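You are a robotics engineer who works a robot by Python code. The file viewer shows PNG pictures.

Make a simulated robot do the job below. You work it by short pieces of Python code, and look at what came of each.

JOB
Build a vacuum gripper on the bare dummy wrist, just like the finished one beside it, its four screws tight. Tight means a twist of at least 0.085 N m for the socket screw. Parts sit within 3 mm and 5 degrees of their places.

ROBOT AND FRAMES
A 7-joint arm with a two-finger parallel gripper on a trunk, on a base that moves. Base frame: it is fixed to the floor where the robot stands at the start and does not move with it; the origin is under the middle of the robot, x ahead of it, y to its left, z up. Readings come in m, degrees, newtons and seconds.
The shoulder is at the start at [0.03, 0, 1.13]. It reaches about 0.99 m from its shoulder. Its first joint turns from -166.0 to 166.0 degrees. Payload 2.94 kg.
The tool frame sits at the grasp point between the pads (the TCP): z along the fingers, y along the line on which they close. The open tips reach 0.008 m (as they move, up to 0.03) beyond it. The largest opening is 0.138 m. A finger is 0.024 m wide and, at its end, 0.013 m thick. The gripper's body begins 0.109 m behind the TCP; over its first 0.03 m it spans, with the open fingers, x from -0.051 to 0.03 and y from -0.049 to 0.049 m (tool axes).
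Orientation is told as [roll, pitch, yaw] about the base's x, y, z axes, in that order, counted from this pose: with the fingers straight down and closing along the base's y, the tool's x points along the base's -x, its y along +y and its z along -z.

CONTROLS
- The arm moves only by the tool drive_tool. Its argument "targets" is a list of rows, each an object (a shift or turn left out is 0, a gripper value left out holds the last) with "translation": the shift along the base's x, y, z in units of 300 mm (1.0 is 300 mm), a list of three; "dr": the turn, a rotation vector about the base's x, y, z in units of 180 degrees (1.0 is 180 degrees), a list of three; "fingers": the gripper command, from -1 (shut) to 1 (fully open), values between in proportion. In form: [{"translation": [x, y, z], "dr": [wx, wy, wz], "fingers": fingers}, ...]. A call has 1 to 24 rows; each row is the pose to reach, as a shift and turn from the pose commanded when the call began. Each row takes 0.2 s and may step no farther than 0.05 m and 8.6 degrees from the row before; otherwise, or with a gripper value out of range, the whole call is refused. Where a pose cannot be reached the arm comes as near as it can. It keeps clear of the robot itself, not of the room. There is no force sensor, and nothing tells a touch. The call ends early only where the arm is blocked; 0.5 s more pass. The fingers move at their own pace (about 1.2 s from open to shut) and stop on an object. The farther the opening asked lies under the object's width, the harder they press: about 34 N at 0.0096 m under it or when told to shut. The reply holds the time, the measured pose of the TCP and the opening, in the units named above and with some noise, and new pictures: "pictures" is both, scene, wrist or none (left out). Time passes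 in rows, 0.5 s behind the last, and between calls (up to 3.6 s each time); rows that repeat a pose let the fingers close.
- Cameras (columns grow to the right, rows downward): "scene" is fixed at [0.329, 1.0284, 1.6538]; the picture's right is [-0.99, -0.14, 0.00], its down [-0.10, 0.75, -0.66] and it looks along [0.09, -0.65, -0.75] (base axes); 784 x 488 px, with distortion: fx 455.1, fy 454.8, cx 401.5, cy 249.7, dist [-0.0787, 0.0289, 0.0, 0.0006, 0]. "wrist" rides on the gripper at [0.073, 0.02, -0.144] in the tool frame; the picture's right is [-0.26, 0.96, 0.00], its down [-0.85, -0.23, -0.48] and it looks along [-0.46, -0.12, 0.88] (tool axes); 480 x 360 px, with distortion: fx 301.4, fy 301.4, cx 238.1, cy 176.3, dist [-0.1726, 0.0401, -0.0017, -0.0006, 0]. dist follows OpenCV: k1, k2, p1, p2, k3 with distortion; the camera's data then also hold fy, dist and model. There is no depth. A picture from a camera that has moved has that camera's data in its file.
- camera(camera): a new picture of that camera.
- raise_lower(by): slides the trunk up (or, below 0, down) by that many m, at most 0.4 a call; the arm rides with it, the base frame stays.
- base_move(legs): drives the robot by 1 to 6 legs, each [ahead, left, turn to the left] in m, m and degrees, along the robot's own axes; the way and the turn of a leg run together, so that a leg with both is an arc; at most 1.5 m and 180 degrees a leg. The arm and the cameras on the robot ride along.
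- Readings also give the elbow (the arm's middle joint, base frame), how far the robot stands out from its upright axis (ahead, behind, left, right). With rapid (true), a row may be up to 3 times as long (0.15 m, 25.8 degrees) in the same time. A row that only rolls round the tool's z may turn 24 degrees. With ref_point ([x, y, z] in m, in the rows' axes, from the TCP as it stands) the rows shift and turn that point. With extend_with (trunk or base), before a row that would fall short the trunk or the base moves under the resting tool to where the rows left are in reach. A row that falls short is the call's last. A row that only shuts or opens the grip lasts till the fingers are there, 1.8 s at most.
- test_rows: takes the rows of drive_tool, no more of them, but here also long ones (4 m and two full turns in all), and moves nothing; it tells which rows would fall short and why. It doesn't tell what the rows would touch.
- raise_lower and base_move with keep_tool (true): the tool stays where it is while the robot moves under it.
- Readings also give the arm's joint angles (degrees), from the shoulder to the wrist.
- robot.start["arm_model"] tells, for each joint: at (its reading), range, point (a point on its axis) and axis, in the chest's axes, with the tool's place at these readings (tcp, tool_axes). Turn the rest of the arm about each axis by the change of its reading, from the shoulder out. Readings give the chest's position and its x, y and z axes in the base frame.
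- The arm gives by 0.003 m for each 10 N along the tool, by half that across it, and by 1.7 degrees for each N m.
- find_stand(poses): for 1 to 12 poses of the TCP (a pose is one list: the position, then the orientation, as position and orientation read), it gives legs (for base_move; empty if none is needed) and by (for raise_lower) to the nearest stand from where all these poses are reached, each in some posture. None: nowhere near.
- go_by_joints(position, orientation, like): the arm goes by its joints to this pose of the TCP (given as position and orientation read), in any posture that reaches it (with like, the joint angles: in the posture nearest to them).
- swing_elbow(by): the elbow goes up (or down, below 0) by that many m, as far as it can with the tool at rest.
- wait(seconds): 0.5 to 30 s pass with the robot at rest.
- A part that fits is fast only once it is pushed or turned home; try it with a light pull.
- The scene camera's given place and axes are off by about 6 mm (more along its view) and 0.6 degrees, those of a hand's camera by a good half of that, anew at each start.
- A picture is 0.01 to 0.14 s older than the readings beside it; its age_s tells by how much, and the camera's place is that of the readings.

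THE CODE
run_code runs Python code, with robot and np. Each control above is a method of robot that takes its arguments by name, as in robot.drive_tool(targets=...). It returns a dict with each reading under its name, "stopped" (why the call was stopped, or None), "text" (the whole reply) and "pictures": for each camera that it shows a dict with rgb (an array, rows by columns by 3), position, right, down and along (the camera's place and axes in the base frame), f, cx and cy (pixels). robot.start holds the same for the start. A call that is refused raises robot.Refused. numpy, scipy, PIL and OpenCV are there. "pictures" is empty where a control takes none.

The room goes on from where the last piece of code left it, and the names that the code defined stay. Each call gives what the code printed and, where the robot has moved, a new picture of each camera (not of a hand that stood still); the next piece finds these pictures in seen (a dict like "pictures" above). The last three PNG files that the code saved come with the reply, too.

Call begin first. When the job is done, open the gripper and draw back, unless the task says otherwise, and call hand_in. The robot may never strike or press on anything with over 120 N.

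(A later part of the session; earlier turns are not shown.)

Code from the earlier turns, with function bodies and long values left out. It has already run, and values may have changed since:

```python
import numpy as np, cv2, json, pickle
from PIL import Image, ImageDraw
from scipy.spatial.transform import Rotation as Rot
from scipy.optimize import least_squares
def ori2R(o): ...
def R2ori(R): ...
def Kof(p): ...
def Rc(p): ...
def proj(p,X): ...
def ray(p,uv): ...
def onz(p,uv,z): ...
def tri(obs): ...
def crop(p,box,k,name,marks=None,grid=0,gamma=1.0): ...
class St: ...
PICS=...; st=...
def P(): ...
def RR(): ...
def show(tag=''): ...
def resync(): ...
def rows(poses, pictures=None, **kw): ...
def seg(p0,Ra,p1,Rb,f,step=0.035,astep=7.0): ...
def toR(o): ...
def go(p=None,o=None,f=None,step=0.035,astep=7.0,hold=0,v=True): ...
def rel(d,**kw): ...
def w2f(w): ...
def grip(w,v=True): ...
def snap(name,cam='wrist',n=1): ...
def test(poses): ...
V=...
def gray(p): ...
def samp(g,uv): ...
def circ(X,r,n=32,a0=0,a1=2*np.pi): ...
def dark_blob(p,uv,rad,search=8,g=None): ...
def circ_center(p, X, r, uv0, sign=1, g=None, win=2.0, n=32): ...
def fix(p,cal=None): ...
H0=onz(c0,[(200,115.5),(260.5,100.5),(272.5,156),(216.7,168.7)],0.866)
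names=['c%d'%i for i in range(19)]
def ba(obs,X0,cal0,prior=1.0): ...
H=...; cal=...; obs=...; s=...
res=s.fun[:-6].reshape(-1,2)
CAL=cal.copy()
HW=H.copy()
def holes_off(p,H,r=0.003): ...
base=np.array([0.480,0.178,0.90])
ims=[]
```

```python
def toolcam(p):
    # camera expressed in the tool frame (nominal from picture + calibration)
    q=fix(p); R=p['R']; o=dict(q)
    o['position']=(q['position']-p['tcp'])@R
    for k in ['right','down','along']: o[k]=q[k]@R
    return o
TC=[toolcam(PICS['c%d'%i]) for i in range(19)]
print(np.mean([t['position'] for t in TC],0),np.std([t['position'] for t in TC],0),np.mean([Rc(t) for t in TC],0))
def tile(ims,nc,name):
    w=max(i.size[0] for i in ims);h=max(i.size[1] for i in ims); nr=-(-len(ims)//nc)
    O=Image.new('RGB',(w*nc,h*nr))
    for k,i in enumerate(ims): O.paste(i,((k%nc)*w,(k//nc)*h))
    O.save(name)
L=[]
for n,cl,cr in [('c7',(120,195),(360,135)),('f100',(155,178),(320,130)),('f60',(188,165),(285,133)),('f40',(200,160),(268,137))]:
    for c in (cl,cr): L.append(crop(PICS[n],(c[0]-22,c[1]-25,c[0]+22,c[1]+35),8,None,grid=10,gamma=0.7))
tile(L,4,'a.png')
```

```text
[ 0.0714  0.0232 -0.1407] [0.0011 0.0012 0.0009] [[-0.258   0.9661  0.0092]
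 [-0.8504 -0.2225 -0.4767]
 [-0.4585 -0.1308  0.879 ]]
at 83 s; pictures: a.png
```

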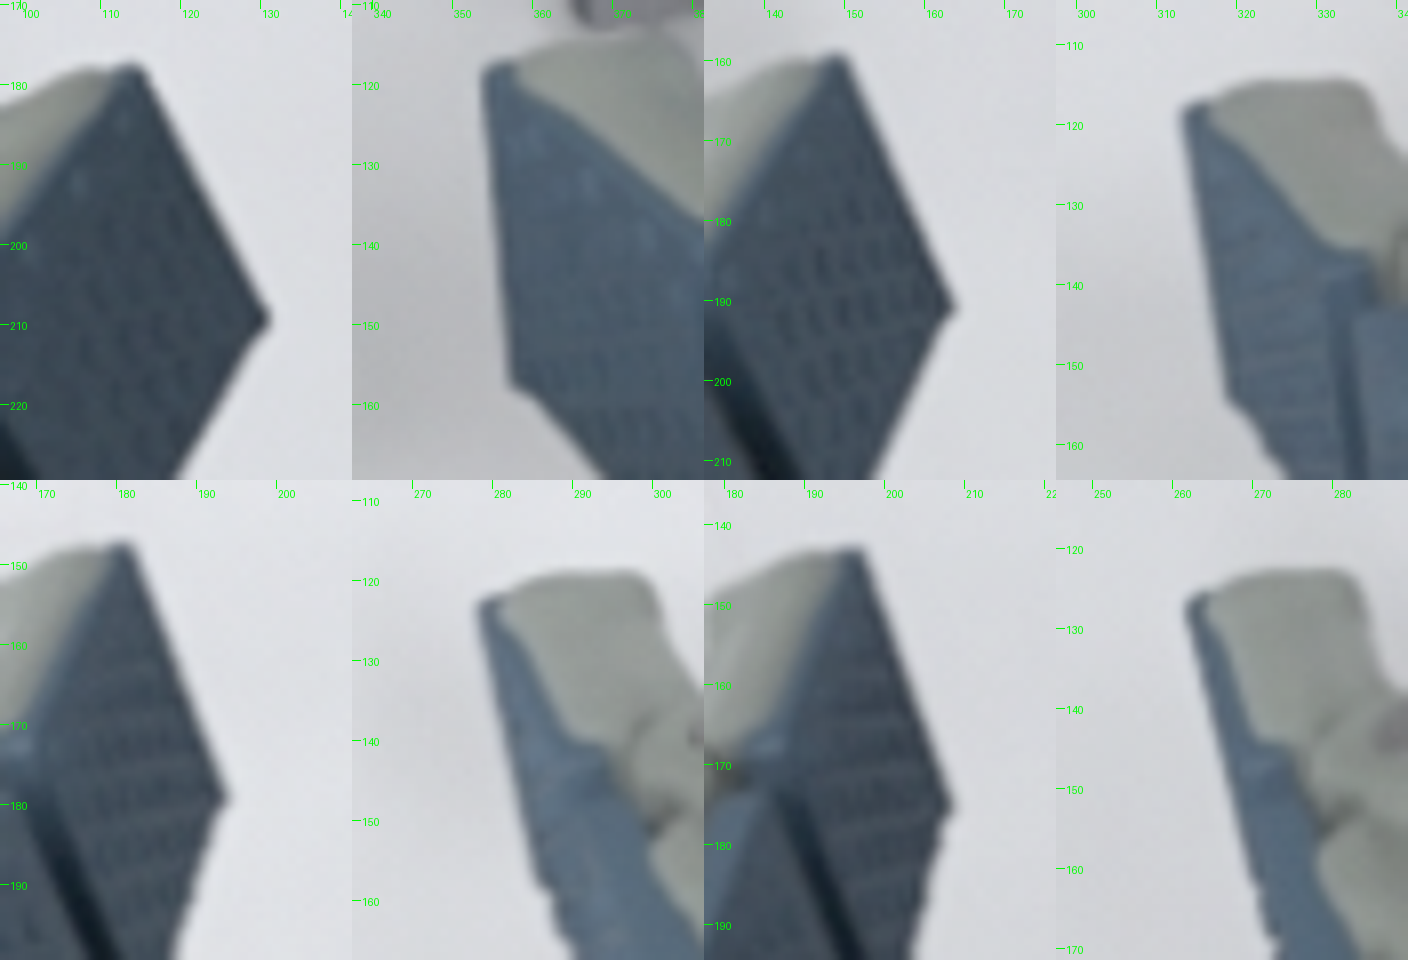

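```python
for n,p in PICS.items():
    if p['cam']!='wrist': continue
    Rn=Rc(PICS['c7'])@PICS['c7']['R']
    Rt=Rc(p).T@Rn   # tool axes from camera
    d=p['position']-p['tcp']-Rt@np.array([0.073,0.02,-0.144])
    print(n,(d*1000).round(1),np.degrees(Rot.from_matrix(Rt@p['R'].T).as_rotvec()).round(2),R2ori(p['R']).round(0),p['age_s'])
print(PICS['c7']['position'].tolist(),PICS['c7']['right'].tolist())
```

```text
fin1 [-1.2 -0.4 -0.6] [0.09 0.16 0.17] [ 0.  0. -0.] 0.054
fin2 [-1.7  0.3  0.2] [-0.06  0.17  0.05] [ 0. -0.  0.] 0.023
fin3 [-0.2 -0.4  0.1] [0.15 0.05 0.24] [ -0. -25.  -0.] 0.026
fin4 [0.3 0.  0.8] [0.26 0.09 0.33] [ -0. -25. -75.] 0.039
st1 [-0.2  0.3 -0.8] [0.12 0.22 0.17] [ 0. -0.  0.] 0.048
c0 [-1.6 -1.5  0.5] [0.15 0.15 0.03] [-0.  0. -0.] 0.051
c1 [-0.6 -0.6  0.8] [0.25 0.03 0.08] [  0.   0. -50.] 0.053
c2 [-1.5 -1.1 -0.4] [ 0.12 -0.1   0.11] [   0.    0. -100.] 0.023
c3 [-1.  -2.   0.1] [-0.04 -0.19 -0.01] [   0.    0. -150.] 0.026
c4 [-1.7  0.3  1. ] [-0.12  0.16  0.22] [-0. -0. 45.] 0.035
c5 [-2.4  0.9  1.3] [-0.2   0.01  0.17] [ 0.  0. 90.] 0.038
c6 [-2.3  1.4  0.7] [-0.03  0.01  0.08] [  0.   0. 130.] 0.04
c7 [-0.7  0.5 -0.1] [0. 0. 0.] [ 0.  0. -0.] 0.045
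c8 [-0.3  0.8  0.4] [0.22 0.17 0.15] [-0. -0. -0.] 0.047
c9 [ 1.6 -0.7  0.1] [0.04 0.18 0.11] [ 0. -0. -0.] 0.033
c10 [ 0.2  0.1 -0.1] [0.19 0.06 0.12] [-0.  0. -0.] 0.051
c11 [ 0.4  1.5 -1.2] [0.07 0.1  0.16] [-0. -0. -0.] 0.055
c12 [1.3 0.9 0.3] [0.12 0.26 0.14] [  0. -20.  -0.] 0.041
c13 [ 1.   0.7 -0.9] [0.21 0.13 0.04] [ 0. 22. -0.] 0.046
c14 [-0.  -1.4 -0.4] [ 0.1  -0.06  0.14] [18. -0. -0.] 0.033
c15 [-1.6  1.3 -0.9] [0.12 0.2  0.21] [-18.   0.  -0.] 0.053
c16 [ 0.8 -1.1  0.7] [ 0.08 -0.09  0.19] [ -0.  -0. -80.] 0.044
c17 [-1.7 -1.  -2.7] [ 0.17 -0.13  0.22] [  0.   0. -90.] 0.047
c18 [-0.1 -0.7 -0.6] [0.19 0.15 0.16] [0. 0. 0.] 0.055
t [-1.2  0.5 -1.8] [0.12 0.01 0.08] [0. 0. 0.] 0.026
f100 [-1.1  0.3  0.5] [0.2 0.1 0.1] [ 0.  0. -0.] 0.045
f60 [-1.1  0.4  0.5] [0.2  0.1  0.09] [ 0.  0. -0.] 0.025
f40 [-1.1  0.4  0.5] [0.2  0.1  0.09] [ 0.  0. -0.] 0.039
f25 [-1.1  0.4  0.5] [0.2  0.1  0.09] [ 0.  0. -0.] 0.052
f12 [-1.1  0.4  0.5] [0.2  0.1  0.09] [ 0.  0. -0.] 0.032
f0 [-1.1  0.3  0.5] [0.2  0.1  0.09] [ 0.  0. -0.] 0.029
[0.41, 0.1952, 1.0578] [0.2705, 0.9627, -0.0001]
at 83 s; pictures: none, as the robot has not moved
```

```python
grip(0.06,v=False)
go([0.48,0.178,0.96],0,v=False)
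base=np.array([0.480,0.178,0.93])
go(base,0,v=False)
Rref=Rc(fix(PICS['c7']))
def camxy(p):
    # where the holes lie relative to the camera, using a fixed camera orientation
    q=fix(p); g=gray(q); D=[]
    q2=dict(q); q2['right'],q2['down'],q2['along']=Rref; q2['position']=base+np.array([-0.0714,0.0232,0.1407])
    for j in range(4):
        uv=dark_blob(q,proj(q,HW[j])[0],4,7,g)
        uv,dr,sd=circ_center(q,HW[j],0.003,uv,1,g)
        if sd<0.35: D.append(HW[j]-onz(q2,uv,HW[j][2])[0])
    return np.mean(D,0)[:2]*1000,len(D)
for d in [(0.01,0,0),(-0.01,0,0),(0,0.01,0),(0,-0.01,0),(0,0,0.01),(0,0,-0.01),(0,0,0.03),(0,0,0.03),(0.002,0,0),(-0.002,0,0),(0,0.002,0),(0,-0.002,0)]:
    go(base+d,0,v=False); go(base,0,v=False); p=snap('t'); a=camxy(p); e=(P()-base)*1000
    st.r=robot.wait(seconds=1); p=snap('t'); b=camxy(p)
    print(d,'read-cmd',e.round(1),((P()-base)*1000).round(1),'cam-cmd',((p['position']-base-[-0.073,0.02,0.144])*1000).round(1),'true-cmd',a[0].round(2),b[0].round(2),b[1],st.r['orientation'])
```

```text
(0.01, 0, 0) read-cmd [-0.6  1.1 -2.2] [-0.7  0.8 -2. ] cam-cmd [-0.4  1.1 -3.2] true-cmd [-1.95  2.86] [-1.93  2.61] 4 [0.2, -0.1, 0.1]
(-0.01, 0, 0) read-cmd [-0.6  1.5 -0.3] [-0.5  1.5 -0.3] cam-cmd [-0.5  1.  -0.8] true-cmd [-1.47  2.54] [-1.43  2.47] 4 [0.0, -0.1, 0.0]
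(0, 0.01, 0) read-cmd [-0.2  0.8 -0.6] [ 0.1  1.2 -0.4] cam-cmd [-2.2  1.4 -0.3] true-cmd [-2.17  1.91] [-1.78  2.32] 4 [0.0, -0.1, 0.0]
(0, -0.01, 0) read-cmd [-1.2  1.   0.5] [-1.2  1.2  0.6] cam-cmd [-2.   1.1 -0.4] true-cmd [-1.76  1.89] [-1.65  2.01] 4 [0.0, -0.1, 0.0]
(0, 0, 0.01) read-cmd [ 0.1  1.4 -0.7] [ 0.4  1.3 -0.9] cam-cmd [-1.9  1.2 -0.7] true-cmd [-1.86  2.11] [-1.58  2.07] 4 [0.0, -0.1, 0.1]
(0, 0, -0.01) read-cmd [-0.2  1.8 -0.4] [-0.2  1.8 -0.5] cam-cmd [-1.3  1.1 -1.2] true-cmd [-1.9   2.27] [-1.93  2.39] 4 [0.0, -0.1, 0.1]
(0, 0, 0.03) read-cmd [ 0.8  0.8 -0.9] [ 0.4  1.  -0.7] cam-cmd [ 0.1  1.1 -1. ] true-cmd [-0.56  2.18] [-0.78  2.33] 4 [0.0, -0.1, 0.1]
(0, 0, 0.03) read-cmd [ 0.7  2.4 -0.7] [ 0.8  2.4 -1.1] cam-cmd [-0.1  1.7 -2.2] true-cmd [-0.96  3.12] [-0.92  3.13] 4 [0.0, -0.1, 0.1]
(0.002, 0, 0) read-cmd [-1.1  0.  -0.7] [-0.9  0.  -0.7] cam-cmd [ 0.3  0.8 -1.6] true-cmd [-0.92  2.14] [-0.72  2.12] 4 [0.0, -0.1, 0.1]
(-0.002, 0, 0) read-cmd [-1.4  2.4 -1.1] [-1.4  2.3 -1. ] cam-cmd [-0.5  1.2 -1.6] true-cmd [-1.53  2.66] [-1.46  2.58] 4 [0.0, -0.1, 0.1]
(0, 0.002, 0) read-cmd [-0.4  0.9 -1.5] [-0.4  0.9 -1.4] cam-cmd [-0.4  0.8 -1.6] true-cmd [-1.41  2.18] [-1.44  2.16] 4 [0.0, -0.1, 0.1]
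(0, -0.002, 0) read-cmd [-0.7  1.3 -0.4] [-0.7  1.2 -0.5] cam-cmd [-0.5  0.7 -1.6] true-cmd [-1.47  2.23] [-1.5   2.07] 4 [0.0, -0.1, 0.1]
at 112 s; pictures: scene, wrist
```

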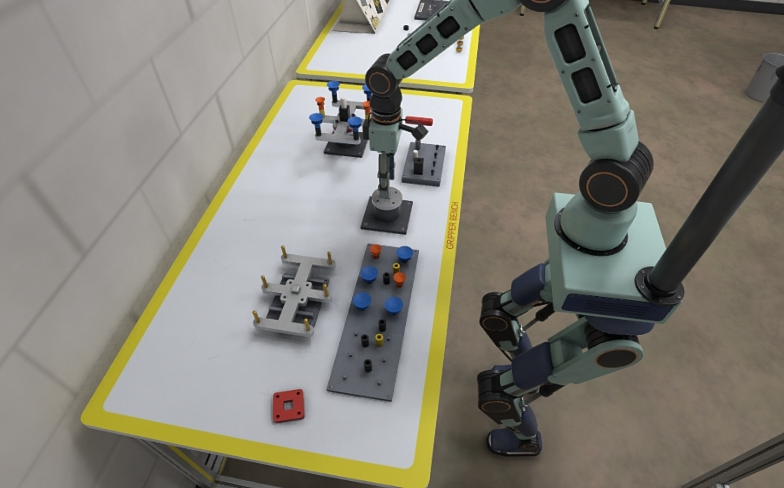

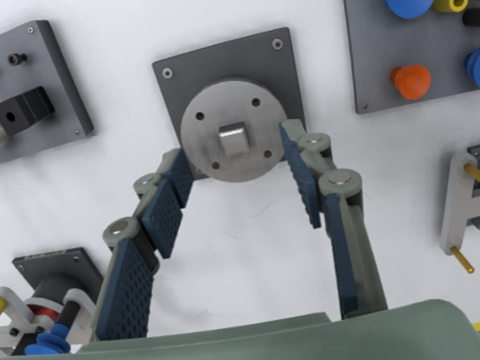

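```python
off=np.array([-0.0004,0.0012,-0.0006]); st.C=st.C+off
CM={'c0':0,'c1':-50,'c2':-100,'c3':-150,'c4':45,'c5':90,'c6':130,'c7':0}
for n,y in CM.items(): PICS[n]['cmd']=np.array([0.484,0.174,0.915])+off; PICS[n]['cmdR']=ori2R([0,0,y])
for i,(p,o) in enumerate(V): PICS['c%d'%(8+i)]['cmd']=np.array(p)+off; PICS['c%d'%(8+i)]['cmdR']=ori2R(o)
for n,(p,o) in {'fin1':([0.62,-0.13,1.08],[0,0,0]),'fin2':([0.55,-0.13,1.04],[0,0,0]),'fin3':([0.53,-0.13,1.0],[0,-25,0]),'fin4':([0.62,0.03,1.0],[0,-25,-75]),'st1':([0.38,-0.05,1.02],[0,0,0])}.items():
    PICS[n]['cmd']=np.array(p)+[-0.0008,-0.0008,0.0014]; PICS[n]['cmdR']=ori2R(o)
# nominal camera in tool frame
RN=np.mean([Rc(PICS[n])@PICS[n]['R'] for n in names],0); U,_,Vt=np.linalg.svd(RN); RN=U@Vt
PN=np.mean([(PICS[n]['position']-PICS[n]['tcp'])@PICS[n]['R'] for n in names],0); print(PN,RN)
PN=np.array([0.0732,0.0199,-0.144])
src4=r'''
def toolpose(p,wc=2.0):
    Rt=Rc(p).T@RN; U,_,Vt=np.linalg.svd(Rt); Rt=U@Vt
    Rm=Rot.from_matrix([Rt,p['R'],p['cmdR']]).mean([1,1,wc]).as_matrix()
    t=(p['position']-Rm@PN+p['tcp']+wc*p['cmd'])/(2+wc)
    return t,Rm
def camT(cal=None):
    cal=CAL if cal is None else cal
    return PN+cal[:3], Rot.from_rotvec(cal[3:]).as_matrix()@RN
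def mk(p,t,R,cal=None):
    pc,Rcam=camT(cal); q=dict(p); q['position']=t+R@pc; q['right'],q['down'],q['along']=Rcam@R.T; q['t']=t; q['Rt']=R
    return q
def fix(p,cal=None,wc=2.0):
    if isinstance(p,str): p=PICS[p]
    if p.get('cam','wrist')!='wrist' or 't' in p: return p
    return mk(p,*toolpose(p,wc),cal)
def toolcam(p,cal=None):
    if isinstance(p,str): p=PICS[p]
    return mk(p,np.zeros(3),np.eye(3),cal)
def snap(name,cam='wrist',n=1):
    ps=[robot.camera(camera=cam)['pictures'][cam] for i in range(n)]
    p=dict(ps[-1])
    if n>1: p['rgb']=np.mean([q['rgb'].astype(float) for q in ps],0).round().astype(np.uint8)
    p['tcp']=P(); p['R']=RR(); p['opening']=st.r['opening']; p['q']=st.r['joint angles']; p['cam']=cam; p['cmd']=st.C.copy(); p['cmdR']=st.CR.copy()
    PICS[name]=p; pickle.dump(p,open('pic_%s.pkl'%name,'wb'))
    return fix(p)
def tile(ims,nc,name):
    w=max(i.size[0] for i in ims);h=max(i.size[1] for i in ims); nr=-(-len(ims)//nc)
    O=Image.new('RGB',(w*nc,h*nr))
    for k,i in enumerate(ims): O.paste(i,((k%nc)*w,(k//nc)*h))
    O.save(name)
'''
oldfix={n:fix(PICS[n]) for n in names}
# bolts
B0=onz(oldfix['c0'],[(165.3,70.3),(283,39.5),(302.7,149.5)],0.81); B0=np.vstack([B0,B0[0]+B0[2]-B0[1]]); print(B0)
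open('h4.py','w').write(src4); exec(src4)
obsB=[]
for n in names:
    p=oldfix[n]; g=gray(p)
    for j in range(4):
        u0=proj(p,B0[j])[0]
        top=onz(p,u0,0.869)[0]
        if np.linalg.norm(top[:2]-HW.mean(0)[:2])<0.046: continue
        uv=dark_blob(p,u0,2.2,5,g)
        if uv is None: continue
        uv,dr,sd=circ_center(p,B0[j],0.0019,uv,1,g,win=1.5)
        if sd<0.25: obsB.append((n,4+j,uv))
print(len(obsB))
FC=[(0.1378,-1,1,(115.4,177.3)),(0.1378,-1,-1,(131.4,209.5)),(0.1378,1,1,(353.6,118.0)),(0.1378,1,-1,(357.0,157.6)),
(0.1001,-1,1,(150.5,159.0)),(0.1001,-1,-1,(164.1,191.1)),(0.1001,1,1,(313.0,117.9)),(0.1001,1,-1,(318.9,154.4)),
(0.0602,-1,1,(182.1,147.1)),(0.0602,-1,-1,(194.3,179.4)),(0.0602,1,1,(277.9,122.5)),(0.0602,1,-1,(285.6,158.1)),
(0.0399,-1,1,(197.5,142.8)),(0.0399,-1,-1,(208.8,175.1)),(0.0399,1,1,(261.5,126.3)),(0.0251,-1,1,(208.7,140)),(0.0251,-1,-1,(219.5,172.5)),(0.0251,1,1,(249.5,129.3))]
ws=sorted(set(f[0] for f in FC))
TP={n:toolpose(PICS[n]) for n in names}; allobs=obs+obsB
def f(x,wf):
    cal=x[:6]; X=x[6:30].reshape(8,3); D=x[30:30+6*19].reshape(19,6); z=x[144:149]; hw=x[149]; dw=x[150]
    F={n:mk(PICS[n],TP[n][0]+D[i,:3],Rot.from_rotvec(D[i,3:]).as_matrix()@TP[n][1],cal) for i,n in enumerate(names)}
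    r=[(proj(F[n],X[j])[0]-uv)/0.15 for n,j,uv in allobs]
    tc=toolcam(PICS['c7'],cal)
    r+=[wf*(proj(tc,[sx*hw,sy*(w/2+dw),z[ws.index(w)]])[0]-uv)/0.4 for w,sy,sx,uv in FC]
    r+=[(D[:,:3]/0.0004).ravel(),(D[:,3:]/0.0012).ravel(),cal[:3]/0.003,cal[3:]/0.006,[dw/0.001]]
    return np.concatenate(r)
x0=np.r_[np.zeros(6),HW.ravel(),B0.ravel(),np.zeros(114),[0.03,0.03,0.03,0.02,0.008],0.012,0]
for wf in [0.01,1]:
    s=least_squares(f,x0,args=(wf,),x_scale=0.001,loss='soft_l1',f_scale=2); x=s.x; x0=x
    cov=np.linalg.pinv(s.jac.T@s.jac); sd=np.sqrt(np.diag(cov))
    X=x[6:30].reshape(8,3)
    print('cal',x[:3]*1000,np.degrees(x[3:6]),'sd',sd[:3]*1000,np.degrees(sd[3:6]));print(X); print(ws,x[144:]*1000,sd[144:]*1000)
    print([np.linalg.norm(X[i]-X[(i+1)%4]).round(5) for i in range(4)],[np.linalg.norm(X[4+i]-X[4+(i+1)%4]).round(5) for i in range(4)], np.std(x[30:144].reshape(19,6),0)*1000, np.std(s.fun[:2*len(allobs)])*0.15,np.std(s.fun[2*len(allobs):2*len(allobs)+36])*0.4/wf)
```

```text
[ 0.0723  0.0198 -0.1442] [[-0.2617  0.9652  0.0005]
 [-0.849  -0.2299 -0.4757]
 [-0.459  -0.1249  0.8796]]
[[0.4304 0.1298 0.81  ]
 [0.4322 0.2252 0.81  ]
 [0.5269 0.2235 0.81  ]
 [0.5251 0.128  0.81  ]]
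43
cal [0.4183 3.08   0.4811] [0.2585 0.1211 0.216 ] sd [0.4098 0.2739 0.8271] [0.0656 0.0735 0.1311]
[[0.4599 0.1591 0.8695]
 [0.4606 0.1991 0.8694]
 [0.5005 0.1984 0.8694]
 [0.4998 0.1584 0.8694]
 [0.4314 0.1317 0.8114]
 [0.433  0.2274 0.8111]
 [0.5289 0.2259 0.811 ]
 [0.5272 0.13   0.8112]]
[0.0251, 0.0399, 0.0602, 0.1001, 0.1378] [29.1798 29.1846 28.3419 22.039   7.3186 11.923   0.0105] [36.1957 35.5255 29.0876 25.5978 20.7207  6.2828  0.9884]
[np.float64(0.04), np.float64(0.03998), np.float64(0.04001), np.float64(0.03998)] [np.float64(0.09579), np.float64(0.09591), np.float64(0.09594), np.float64(0.0958)] [0.1622 0.3144 0.1876 0.3565 0.3074 0.8152] 0.05360899868660438 0.46712680916644544
cal [0.1793 3.1654 0.6758] [0.2411 0.143  0.1733] sd [0.2745 0.1792 0.7302] [0.0642 0.0481 0.0626]
[[0.4599 0.1592 0.8695]
 [0.4606 0.1991 0.8695]
 [0.5006 0.1984 0.8694]
 [0.4998 0.1585 0.8695]
 [0.4315 0.1318 0.8115]
 [0.4332 0.2275 0.8113]
 [0.5289 0.2258 0.8111]
 [0.5271 0.13   0.8113]]
[0.0251, 0.0399, 0.0602, 0.1001, 0.1378] [29.3139 29.4008 28.5406 22.3583  7.7061 11.8853  0.375 ] [0.7796 0.7718 0.7418 0.7125 0.6897 0.0724 0.1201]
[np.float64(0.03993), np.float64(0.03992), np.float64(0.03995), np.float64(0.03991)] [np.float64(0.09566), np.float64(0.09578), np.float64(0.0958), np.float64(0.09566)] [0.1722 0.3172 0.1795 0.3751 0.322  0.8189] 0.05383023288125015 0.2037236454715956
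at 112 s; pictures: none, as the robot has not moved
```

```python
CAL=x[:6].copy(); HW=X[:4].copy(); BW=X[4:].copy(); WC=HW.mean(0); print(WC,CAL.tolist())
pickle.dump(dict(CAL=CAL,HW=HW,BW=BW,PN=PN,RN=RN),open('cal.pkl','wb'))
go([0.50,0.25,0.97],0,f=1,v=False)
go([0.63,0.47,0.95],0,hold=1); p=snap('fr1'); crop(p,(60,0,420,270),4,'a.png',grid=20)
go([0.57,0.47,0.92],0,hold=1); p=snap('fr2'); crop(p,(60,30,420,300),4,'b.png',grid=20)
go([0.64,0.50,0.93],-90,astep=15,hold=1); p=snap('fr3')
go([0.59,0.69,0.93],-45,astep=15,hold=1); p=snap('red0')
go([0.585,0.715,0.87],0,astep=15,hold=1); p=snap('red1'); crop(p,(140,40,340,240),5,'c.png',grid=20)
```

```text
[0.4802 0.1788 0.8695] [0.00017931237791380395, 0.0031654002925514267, 0.0006757995214647878, 0.004207321693996856, 0.0024964748398319295, 0.003025329374234755]
go pos [0.6288, 0.4692, 0.9501] ori [-0.1, -0.3, -0.3] open 0.1376 err mm [-1.2 -0.8  0.1] deg [-0.1 -0.3 -0.3] q [-5.8, 48.6, 13.1, 68.0, -11.1, 64.4, 19.5] chest 1.1293 
go pos [0.5699, 0.4703, 0.9214] ori [0.0, -0.4, -0.3] open 0.1376 err mm [-0.1  0.3  1.4] deg [-0.  -0.4 -0.3] q [-5.7, 41.6, 12.9, 86.5, -10.9, 52.7, 22.1] chest 1.1293 
Traceback (most recent call last):
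  File "code20", line 7, in <module>
    go([0.64,0.50,0.93],-90,astep=15,hold=1); p=snap('fr3')
    ~~^^^^^^^^^^^^^^^^^^^^^^^^^^^^^^^^^^^^^^
Refused: row 1 steps farther than a row can; nothing moved
at 116 s; pictures: scene, wrist, a.png, b.png
```

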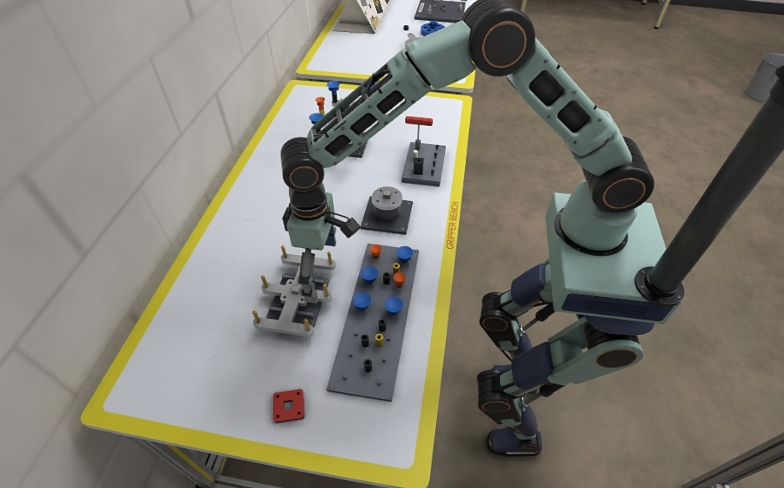

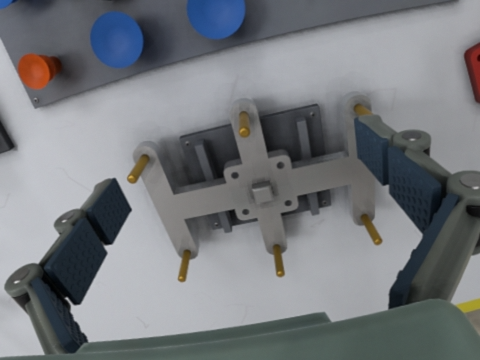

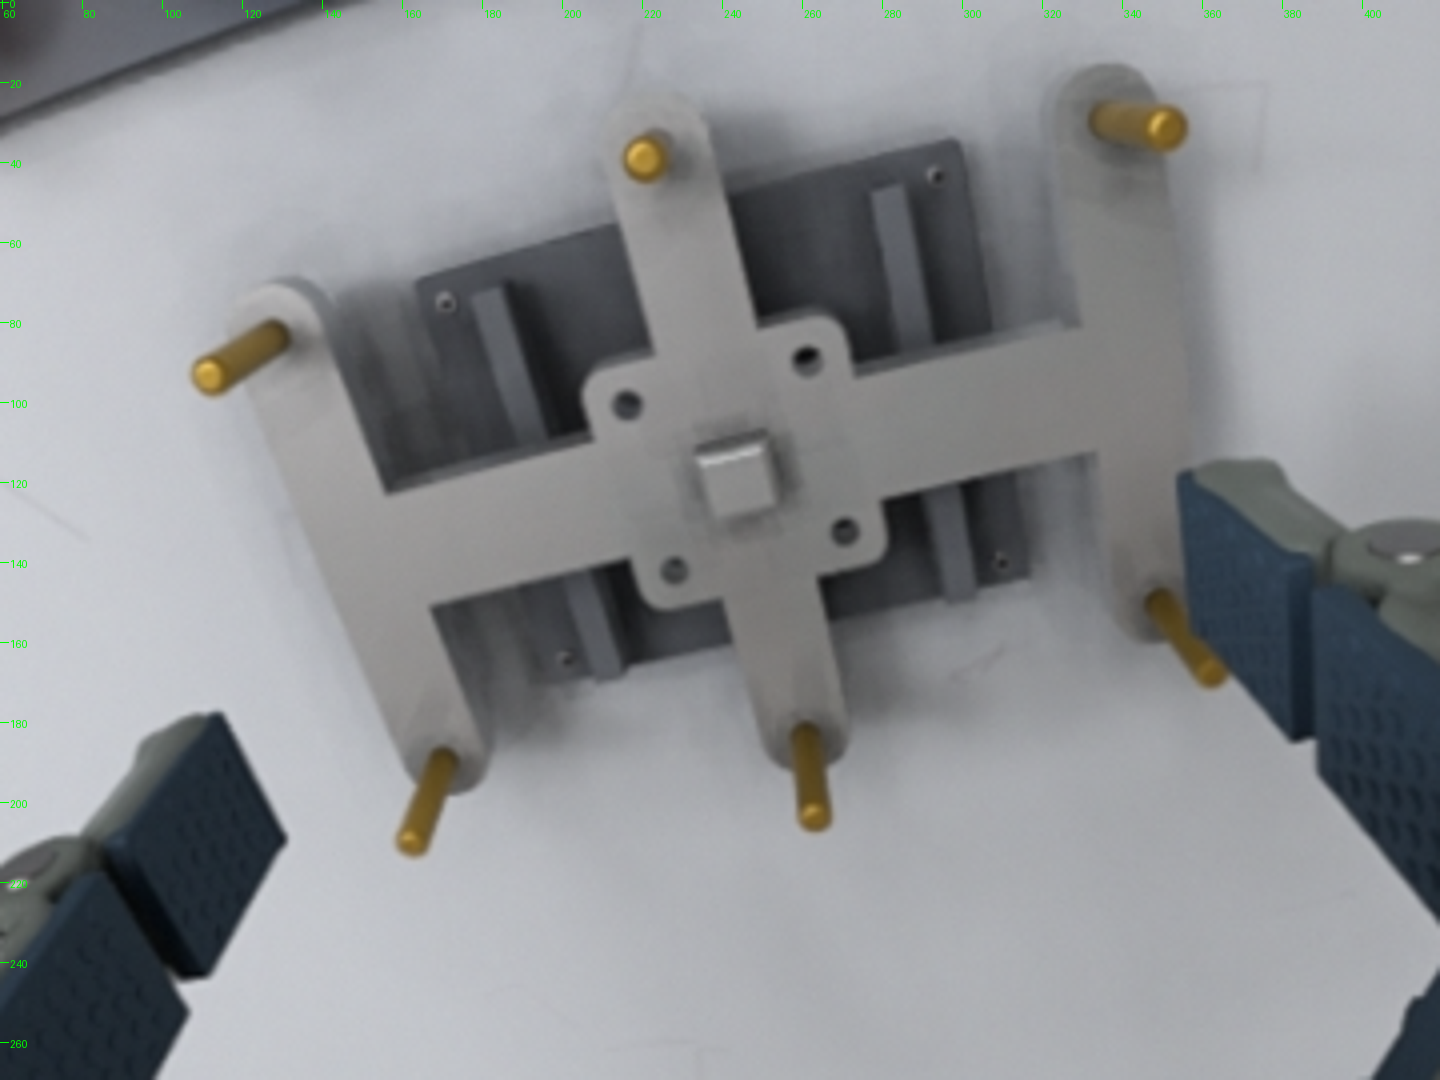

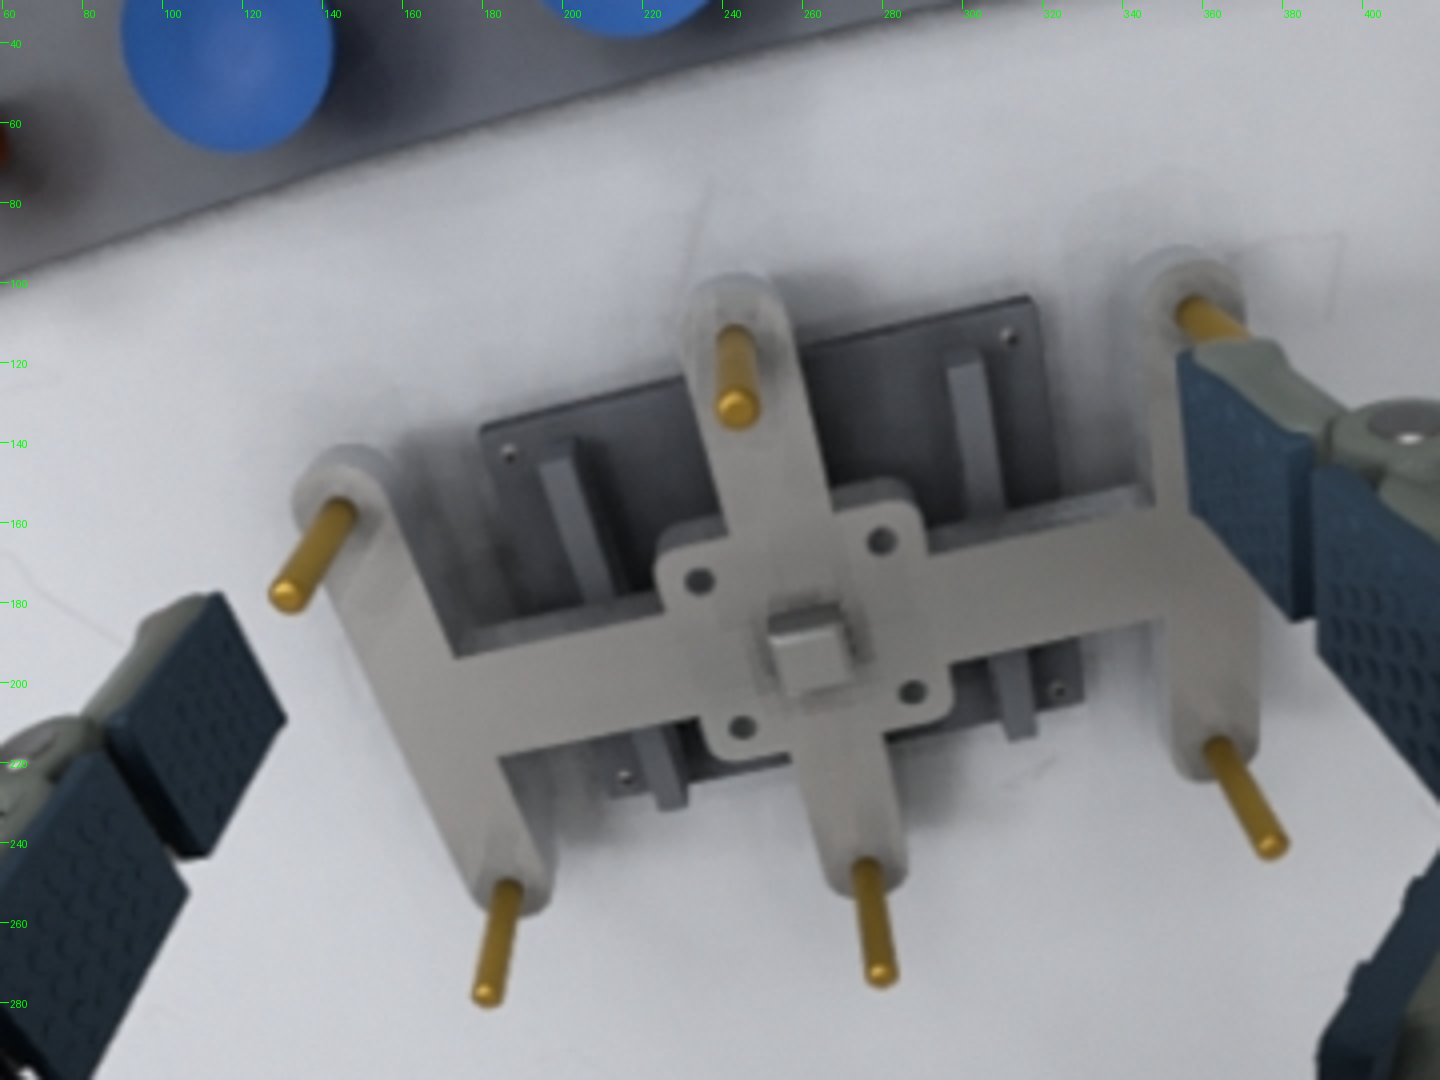

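```python
go([0.64,0.50,0.94],-90,astep=8,hold=1); p=snap('fr3'); crop(p,(60,0,420,300),3,'a.png',grid=20)
go([0.59,0.72,0.94],-45,astep=8,v=False)
go([0.59,0.72,0.88],-60,hold=1); p=snap('red0'); crop(p,(140,40,340,240),5,'b.png',grid=20)
go([0.575,0.715,0.87],0,astep=8,hold=1); p=snap('red1'); crop(p,(140,40,340,240),5,'c.png',grid=20)
```

```text
go pos [0.6399, 0.4999, 0.9394] ori [-0.1, 0.0, -90.0] open 0.1376 err mm [-0.1 -0.1 -0.6] deg [-0.   0.1 -0. ] q [-18.6, 52.4, -6.2, 62.0, 5.4, 66.0, 102.5] chest 1.1308 
go pos [0.5902, 0.7212, 0.8801] ori [-0.1, -0.1, -59.8] open 0.1376 err mm [0.2 1.2 0.1] deg [-0.1  0.   0.2] q [-34.9, 67.5, -0.5, 42.1, 0.3, 70.6, 94.3] chest 1.1308 
go pos [0.5744, 0.7154, 0.8705] ori [0.0, -0.3, -0.1] open 0.1376 err mm [-0.6  0.4  0.5] deg [-0.  -0.3 -0.1] q [-31.2, 64.3, 9.3, 50.8, -9.4, 65.3, 39.2] chest 1.1308
at 124 s; pictures: scene, wrist, a.png, b.png, c.png
```

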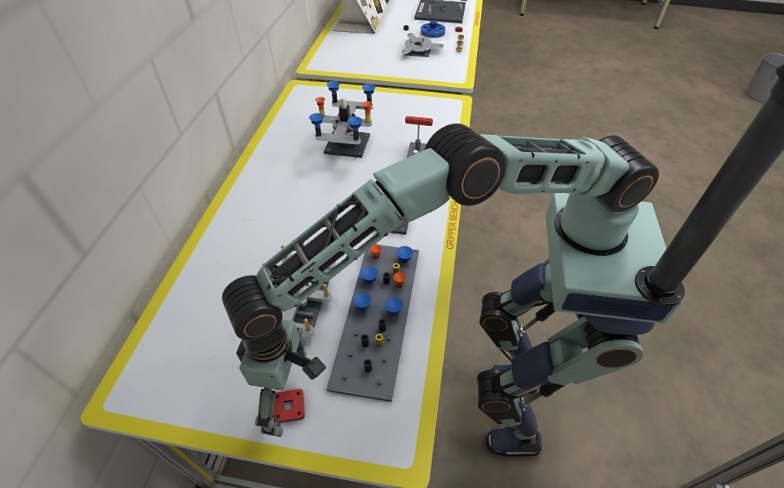

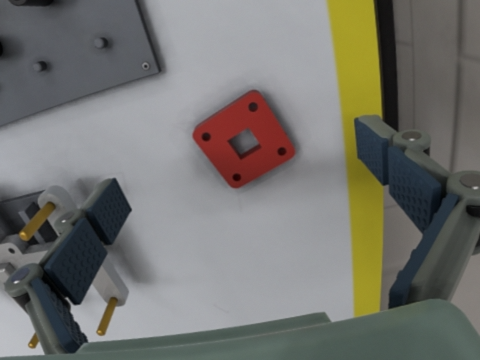

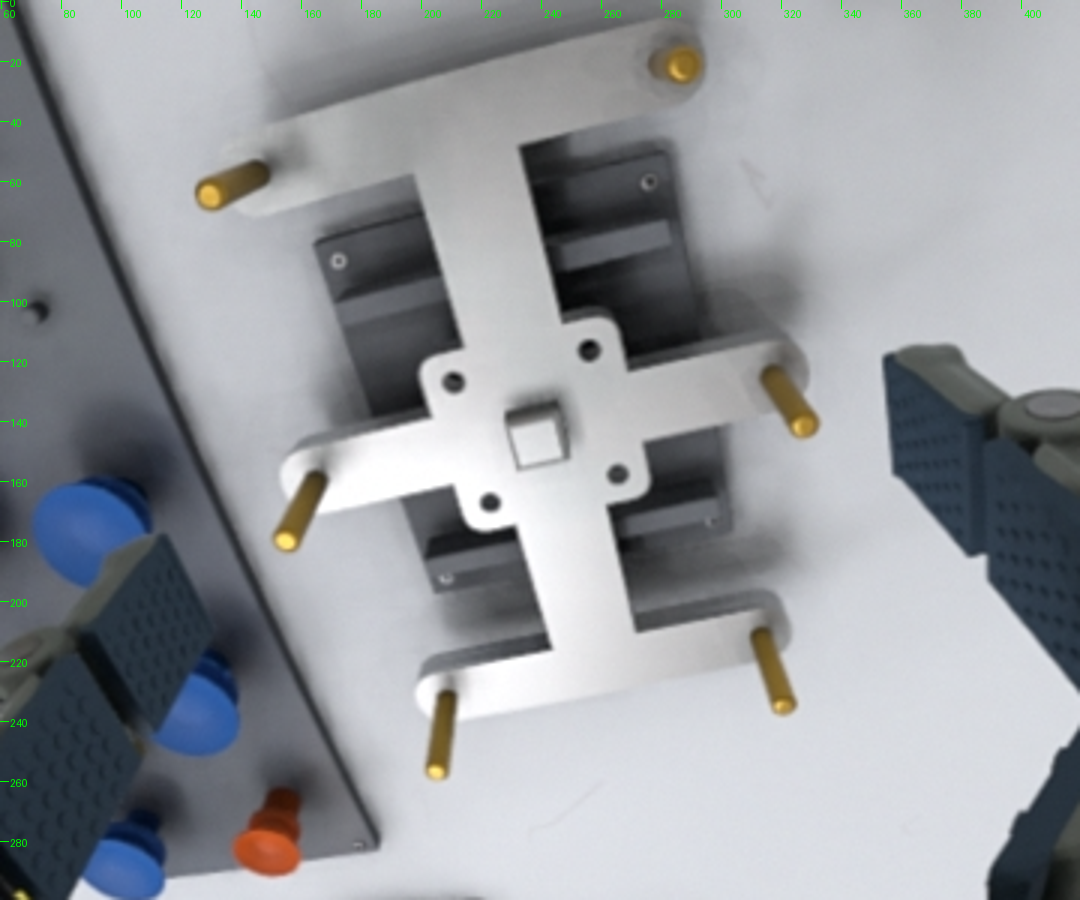

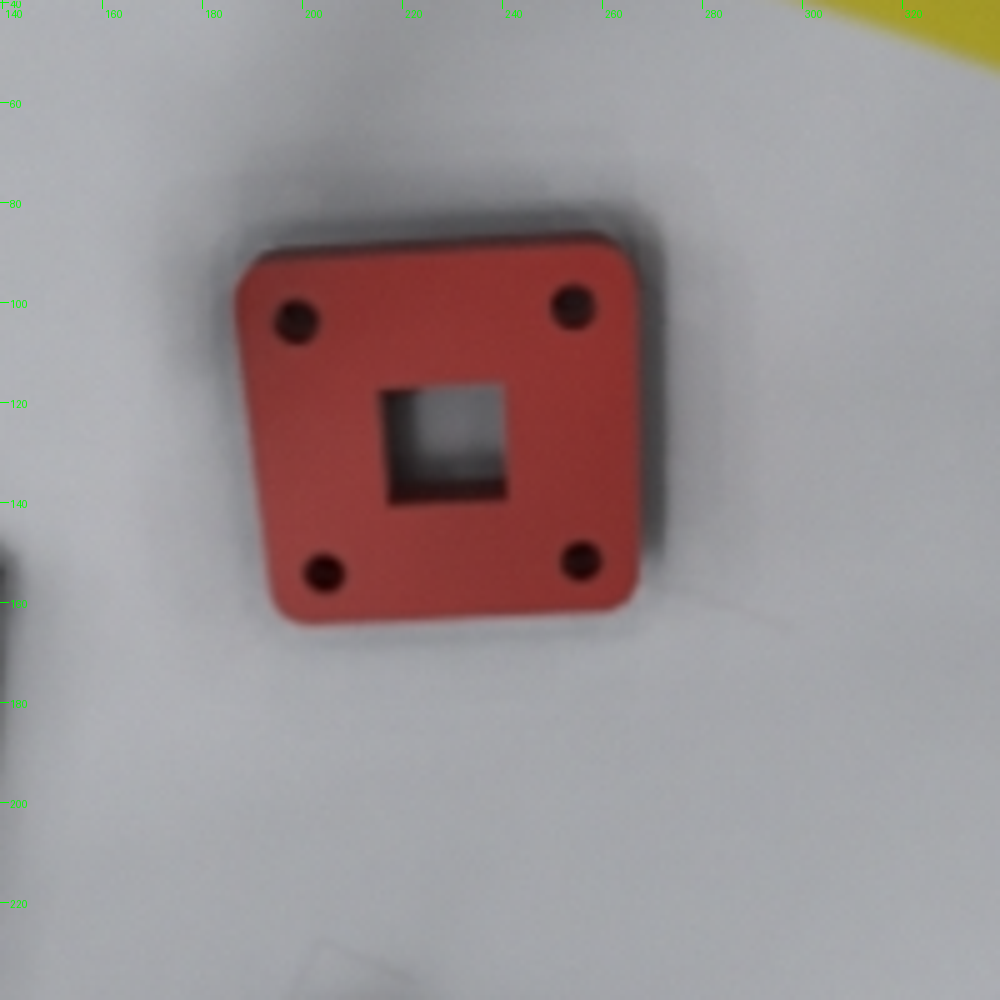

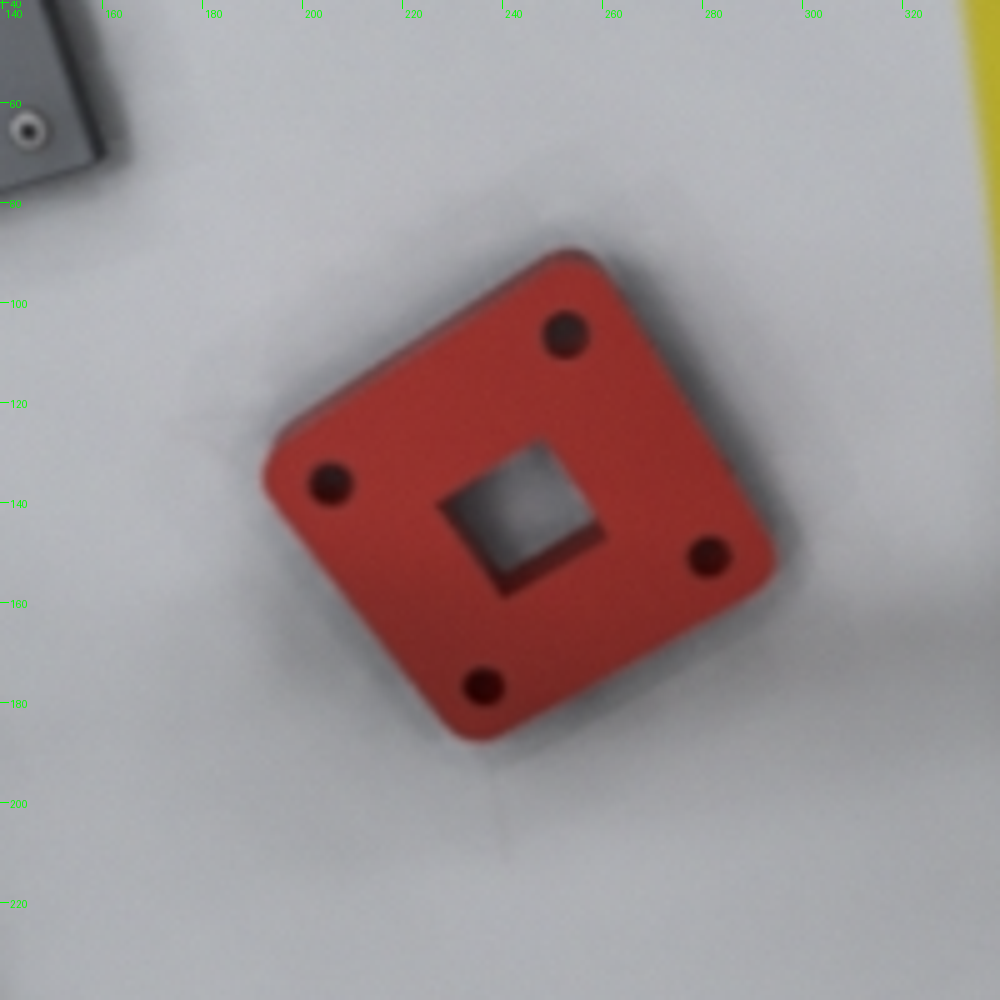

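```python
src5=r'''
def Rz(d): return Rot.from_euler('z',d,degrees=True).as_matrix()
SQ=np.array([[-.02,-.02,0],[-.02,.02,0],[.02,.02,0],[.02,-.02,0]])
def sqpts(x): return SQ@Rz(x[3]).T+np.array(x[:3])
def fit_sq(p,x0,r=0.0033,search=6,fixz=False,use=range(4),v=True,g=None):
    g=gray(p) if g is None else g
    x=np.array(x0,float); 
    for it in range(2):
        Hh=sqpts(x); O=[]
        for j in use:
            rp=np.linalg.norm(proj(p,Hh[j])-proj(p,Hh[j]+r*p['right']))
            uv=dark_blob(p,proj(p,Hh[j])[0],rp*0.9,search if it==0 else 2,g)
            if uv is None: continue
            uv,dr,sd=circ_center(p,Hh[j],r,uv,1,g)
            if sd<0.4: O.append((j,uv,(1+dr/rp)*r))
        def f(y):
            Q=proj(p,sqpts(y)); return np.concatenate([Q[j]-uv for j,uv,_ in O]+[[(y[2]-x0[2])*(1e5 if fixz else 1)]])
        s=least_squares(f,x,x_scale=[.001,.001,.001,1]); x=s.x
    if v: print('sq',x,'n',len(O),'res %.2f'%np.std(s.fun[:-1]),'r %.2f'%(1000*np.mean([o[2] for o in O])))
    return x
def sq_init(p,uvs,z):
    Q=onz(p,uvs,z); d=Q[1]-Q[0]; a=(np.degrees(np.arctan2(d[1],d[0]))+45)%90-45
    return np.r_[Q.mean(0),a]
def ortho(p,c,z,half=0.04,k=12,gamma=0.8,marks=None,yaw=0,grid=5):
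    # top view of plane z about c; image up = +x, left = +y (of frame turned by yaw); k px per mm
    n=int(2*half*1000*k); a=(np.arange(n)+.5)/k/1000-half
    U,Vv=np.meshgrid(a,a); X=np.stack([-Vv,-U,0*U],-1).reshape(-1,3)@Rz(yaw).T+[c[0],c[1],z]
    uv=proj(p,X).reshape(n,n,2).astype(np.float32)
    im=cv2.remap(p['rgb'],uv[...,0],uv[...,1],cv2.INTER_CUBIC); im=(255*(im/255.)**gamma).astype(np.uint8)
    I=Image.fromarray(im); D=ImageDraw.Draw(I)
    for m in range(-int(half*1000)//grid*grid,int(half*1000)+1,grid):
        t=(half*1000-m)*k; D.line([t,0,t,8],fill=(0,255,0)); D.text((t+2,8),str(m),fill=(0,255,0)); D.line([0,t,8,t],fill=(0,255,0)); D.text((10,t-4),str(m),fill=(0,255,0))
    D.line([n/2-4,n/2,n/2+4,n/2],fill=(0,255,0)); D.line([n/2,n/2-4,n/2,n/2+4],fill=(0,255,0))
    if marks is not None:
        for M in marks:
            d=(np.array([M[0]-c[0],M[1]-c[1],0])@Rz(yaw)); u=(half-d[1])*1000*k; w=(half-d[0])*1000*k; D.ellipse([u-1,w-1,u+1,w+1],fill=(0,255,0))
    return I
'''
open('h5.py','w').write(src5); exec(src5)
p=fix('red0'); xr0=fit_sq(p,sq_init(p,[(198.5,103.5),(253.7,100.5),(255.5,151.5),(204,153.5)],0.81))
p=fix('red1'); xr1=fit_sq(p,sq_init(p,[(205.3,136),(252,106),(281,150.3),(236,176.3)],0.81))
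p=fix('fr1'); xf1=fit_sq(p,sq_init(p,[(215.7,100.5),(260.7,88.7),(270.5,132),(227.5,141.5)],0.835))
xf2=fit_sq(fix('fr2'),xf1); xf3=fit_sq(fix('fr3'),xf1)
print(onz(fix('red1'),[(226.5,140),(248,127),(260.5,146),(240,159)],xr1[2])-xr1[:3])
pins1=[(111.5,93),(220.3,38.8),(350.7,31.2),(162.2,209.7),(262.7,203.2),(361.7,167.3)]
pins2=[(131,178),(243.2,131.3),None,(180.7,277.5),(279.3,272.3),(376.7,240.7)]
pins3=[(204.7,256.3),(154.7,179.7),(129,64.3),(320.3,234.3),(327,141),(287.5,20.7)]
xf=(xf1+xf2+xf3)/3
for a,b,c in zip(pins1,pins2,pins3):
    X,r=tri([(fix(n),u) for n,u in [('fr1',a),('fr2',b),('fr3',c)] if u]); print(((X-xf[:3])@Rz(xf[3])*1000).round(1),r)
ortho(fix('red1'),xr1,xr1[2],0.036,12,yaw=xr1[3]).save('a.png')
ortho(fix('fr3'),xf3,xf3[2],0.11,5,yaw=xf3[3],grid=10).save('b.png')
```

```text
sq [ 0.5846  0.7195  0.8093 18.0681] n 4 res 0.02 r 3.21
sq [ 0.5839  0.7197  0.8095 18.2494] n 4 res 0.03 r 3.23
sq [ 0.6358  0.4755  0.8353 -0.972 ] n 4 res 0.09 r 3.13
sq [ 0.6355  0.4766  0.8347 -1.0361] n 4 res 0.05 r 3.18
sq [ 0.6359  0.4751  0.835  -1.0766] n 4 res 0.04 r 3.14
[[-0.0061 -0.0116  0.    ]
 [-0.0117  0.006   0.    ]
 [ 0.0049  0.0112  0.    ]
 [ 0.0112 -0.006   0.    ]]
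[-55.5 -90.1  36.6] [array([ 0.4, -0.3]), array([-0.8,  0.6]), array([-0.1, -0.4])]
[-70.4  -0.2  36.9] [array([ 0.3, -0.3]), array([-0.8,  0.6]), array([-0.3, -0.4])]
[-55.3  89.6  36.8] [array([ 0.2, -0.2]), array([0.2, 0.1])]
[ 54.5 -90.4  35.8] [array([ 0.2, -0.4]), array([-0.6,  0.8]), array([-0.2, -0.6])]
[69.7 -0.4 35.4] [array([ 0.2, -0.4]), array([-0.7,  0.8]), array([-0.3, -0.7])]
[55.6 89.8 34.8] [array([ 0.5, -0.3]), array([-0.7,  0.4]), array([-0.1, -0.3])]
at 124 s; pictures: a.png, b.png
```

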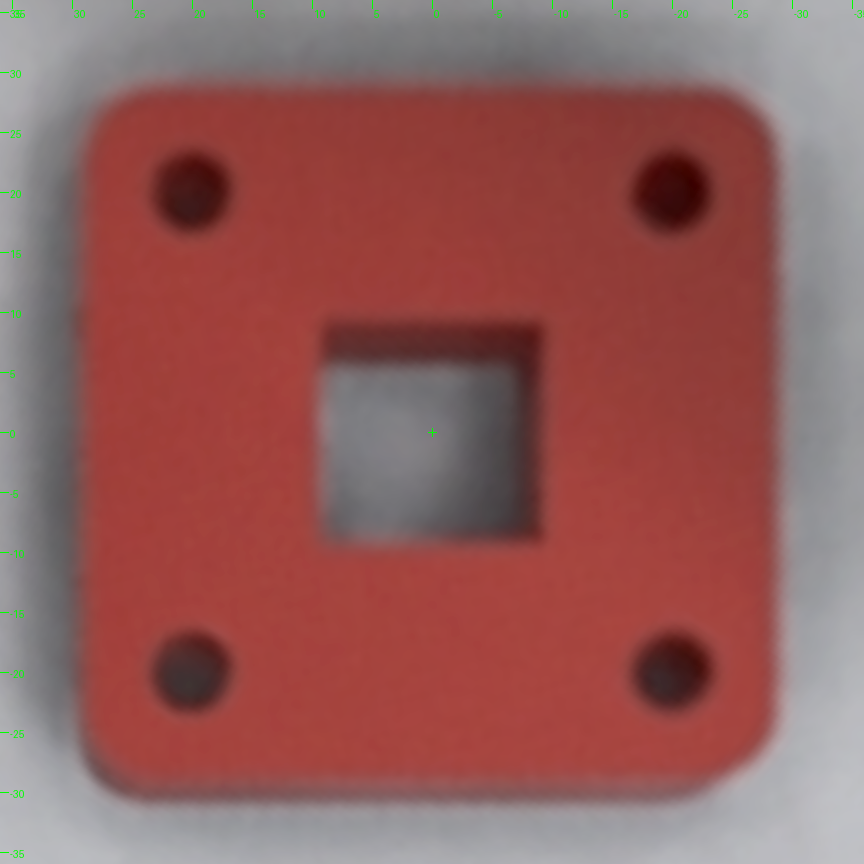

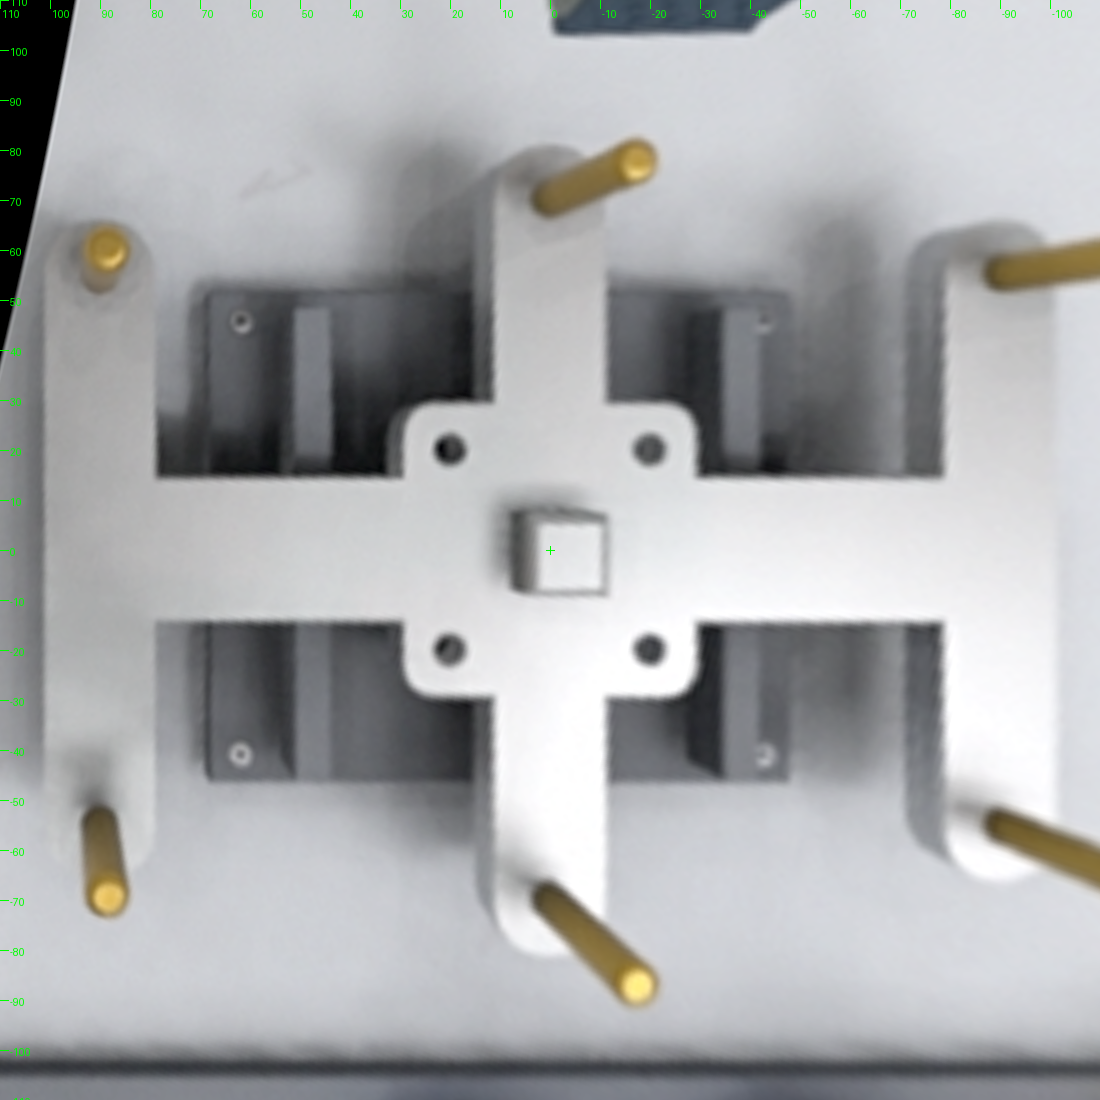

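```python
go([0.55,0.68,0.94],0,v=False)
go([0.42,0.56,0.90],0,hold=1); p=snap('tr1'); crop(p,(60,0,420,270),4,'a.png',grid=20)
go([0.42,0.39,0.93],0,hold=1); p=snap('tr2'); crop(p,(60,0,420,270),4,'b.png',grid=20)
go([0.40,0.40,0.90],[0,-25,0],hold=1); p=snap('tr3'); crop(p,(60,0,420,270),4,'c.png',grid=20)
```

```text
go pos [0.4203, 0.5593, 0.9003] ori [0.2, -0.1, -0.3] open 0.1376 err mm [ 0.3 -0.7  0.3] deg [ 0.2 -0.1 -0.3] q [-20.5, 30.5, 11.8, 111.2, -9.3, 38.9, 38.1] chest 1.1299 
go pos [0.4214, 0.3898, 0.9295] ori [0.2, 0.0, -0.2] open 0.1376 err mm [ 1.4 -0.2 -0.5] deg [ 0.2 -0.  -0.2] q [0.8, 20.4, 10.6, 121.5, -5.6, 38.5, 13.6] chest 1.1299 
go pos [0.3994, 0.4011, 0.9006] ori [0.6, -25.1, -0.3] open 0.1376 err mm [-0.6  1.1  0.6] deg [ 0.5 -0.1 -0. ] q [-45.5, 17.6, -32.5, 146.9, -24.7, -7.0, 41.6] chest 1.1299
at 130 s; pictures: scene, wrist, a.png, b.png, c.png
```

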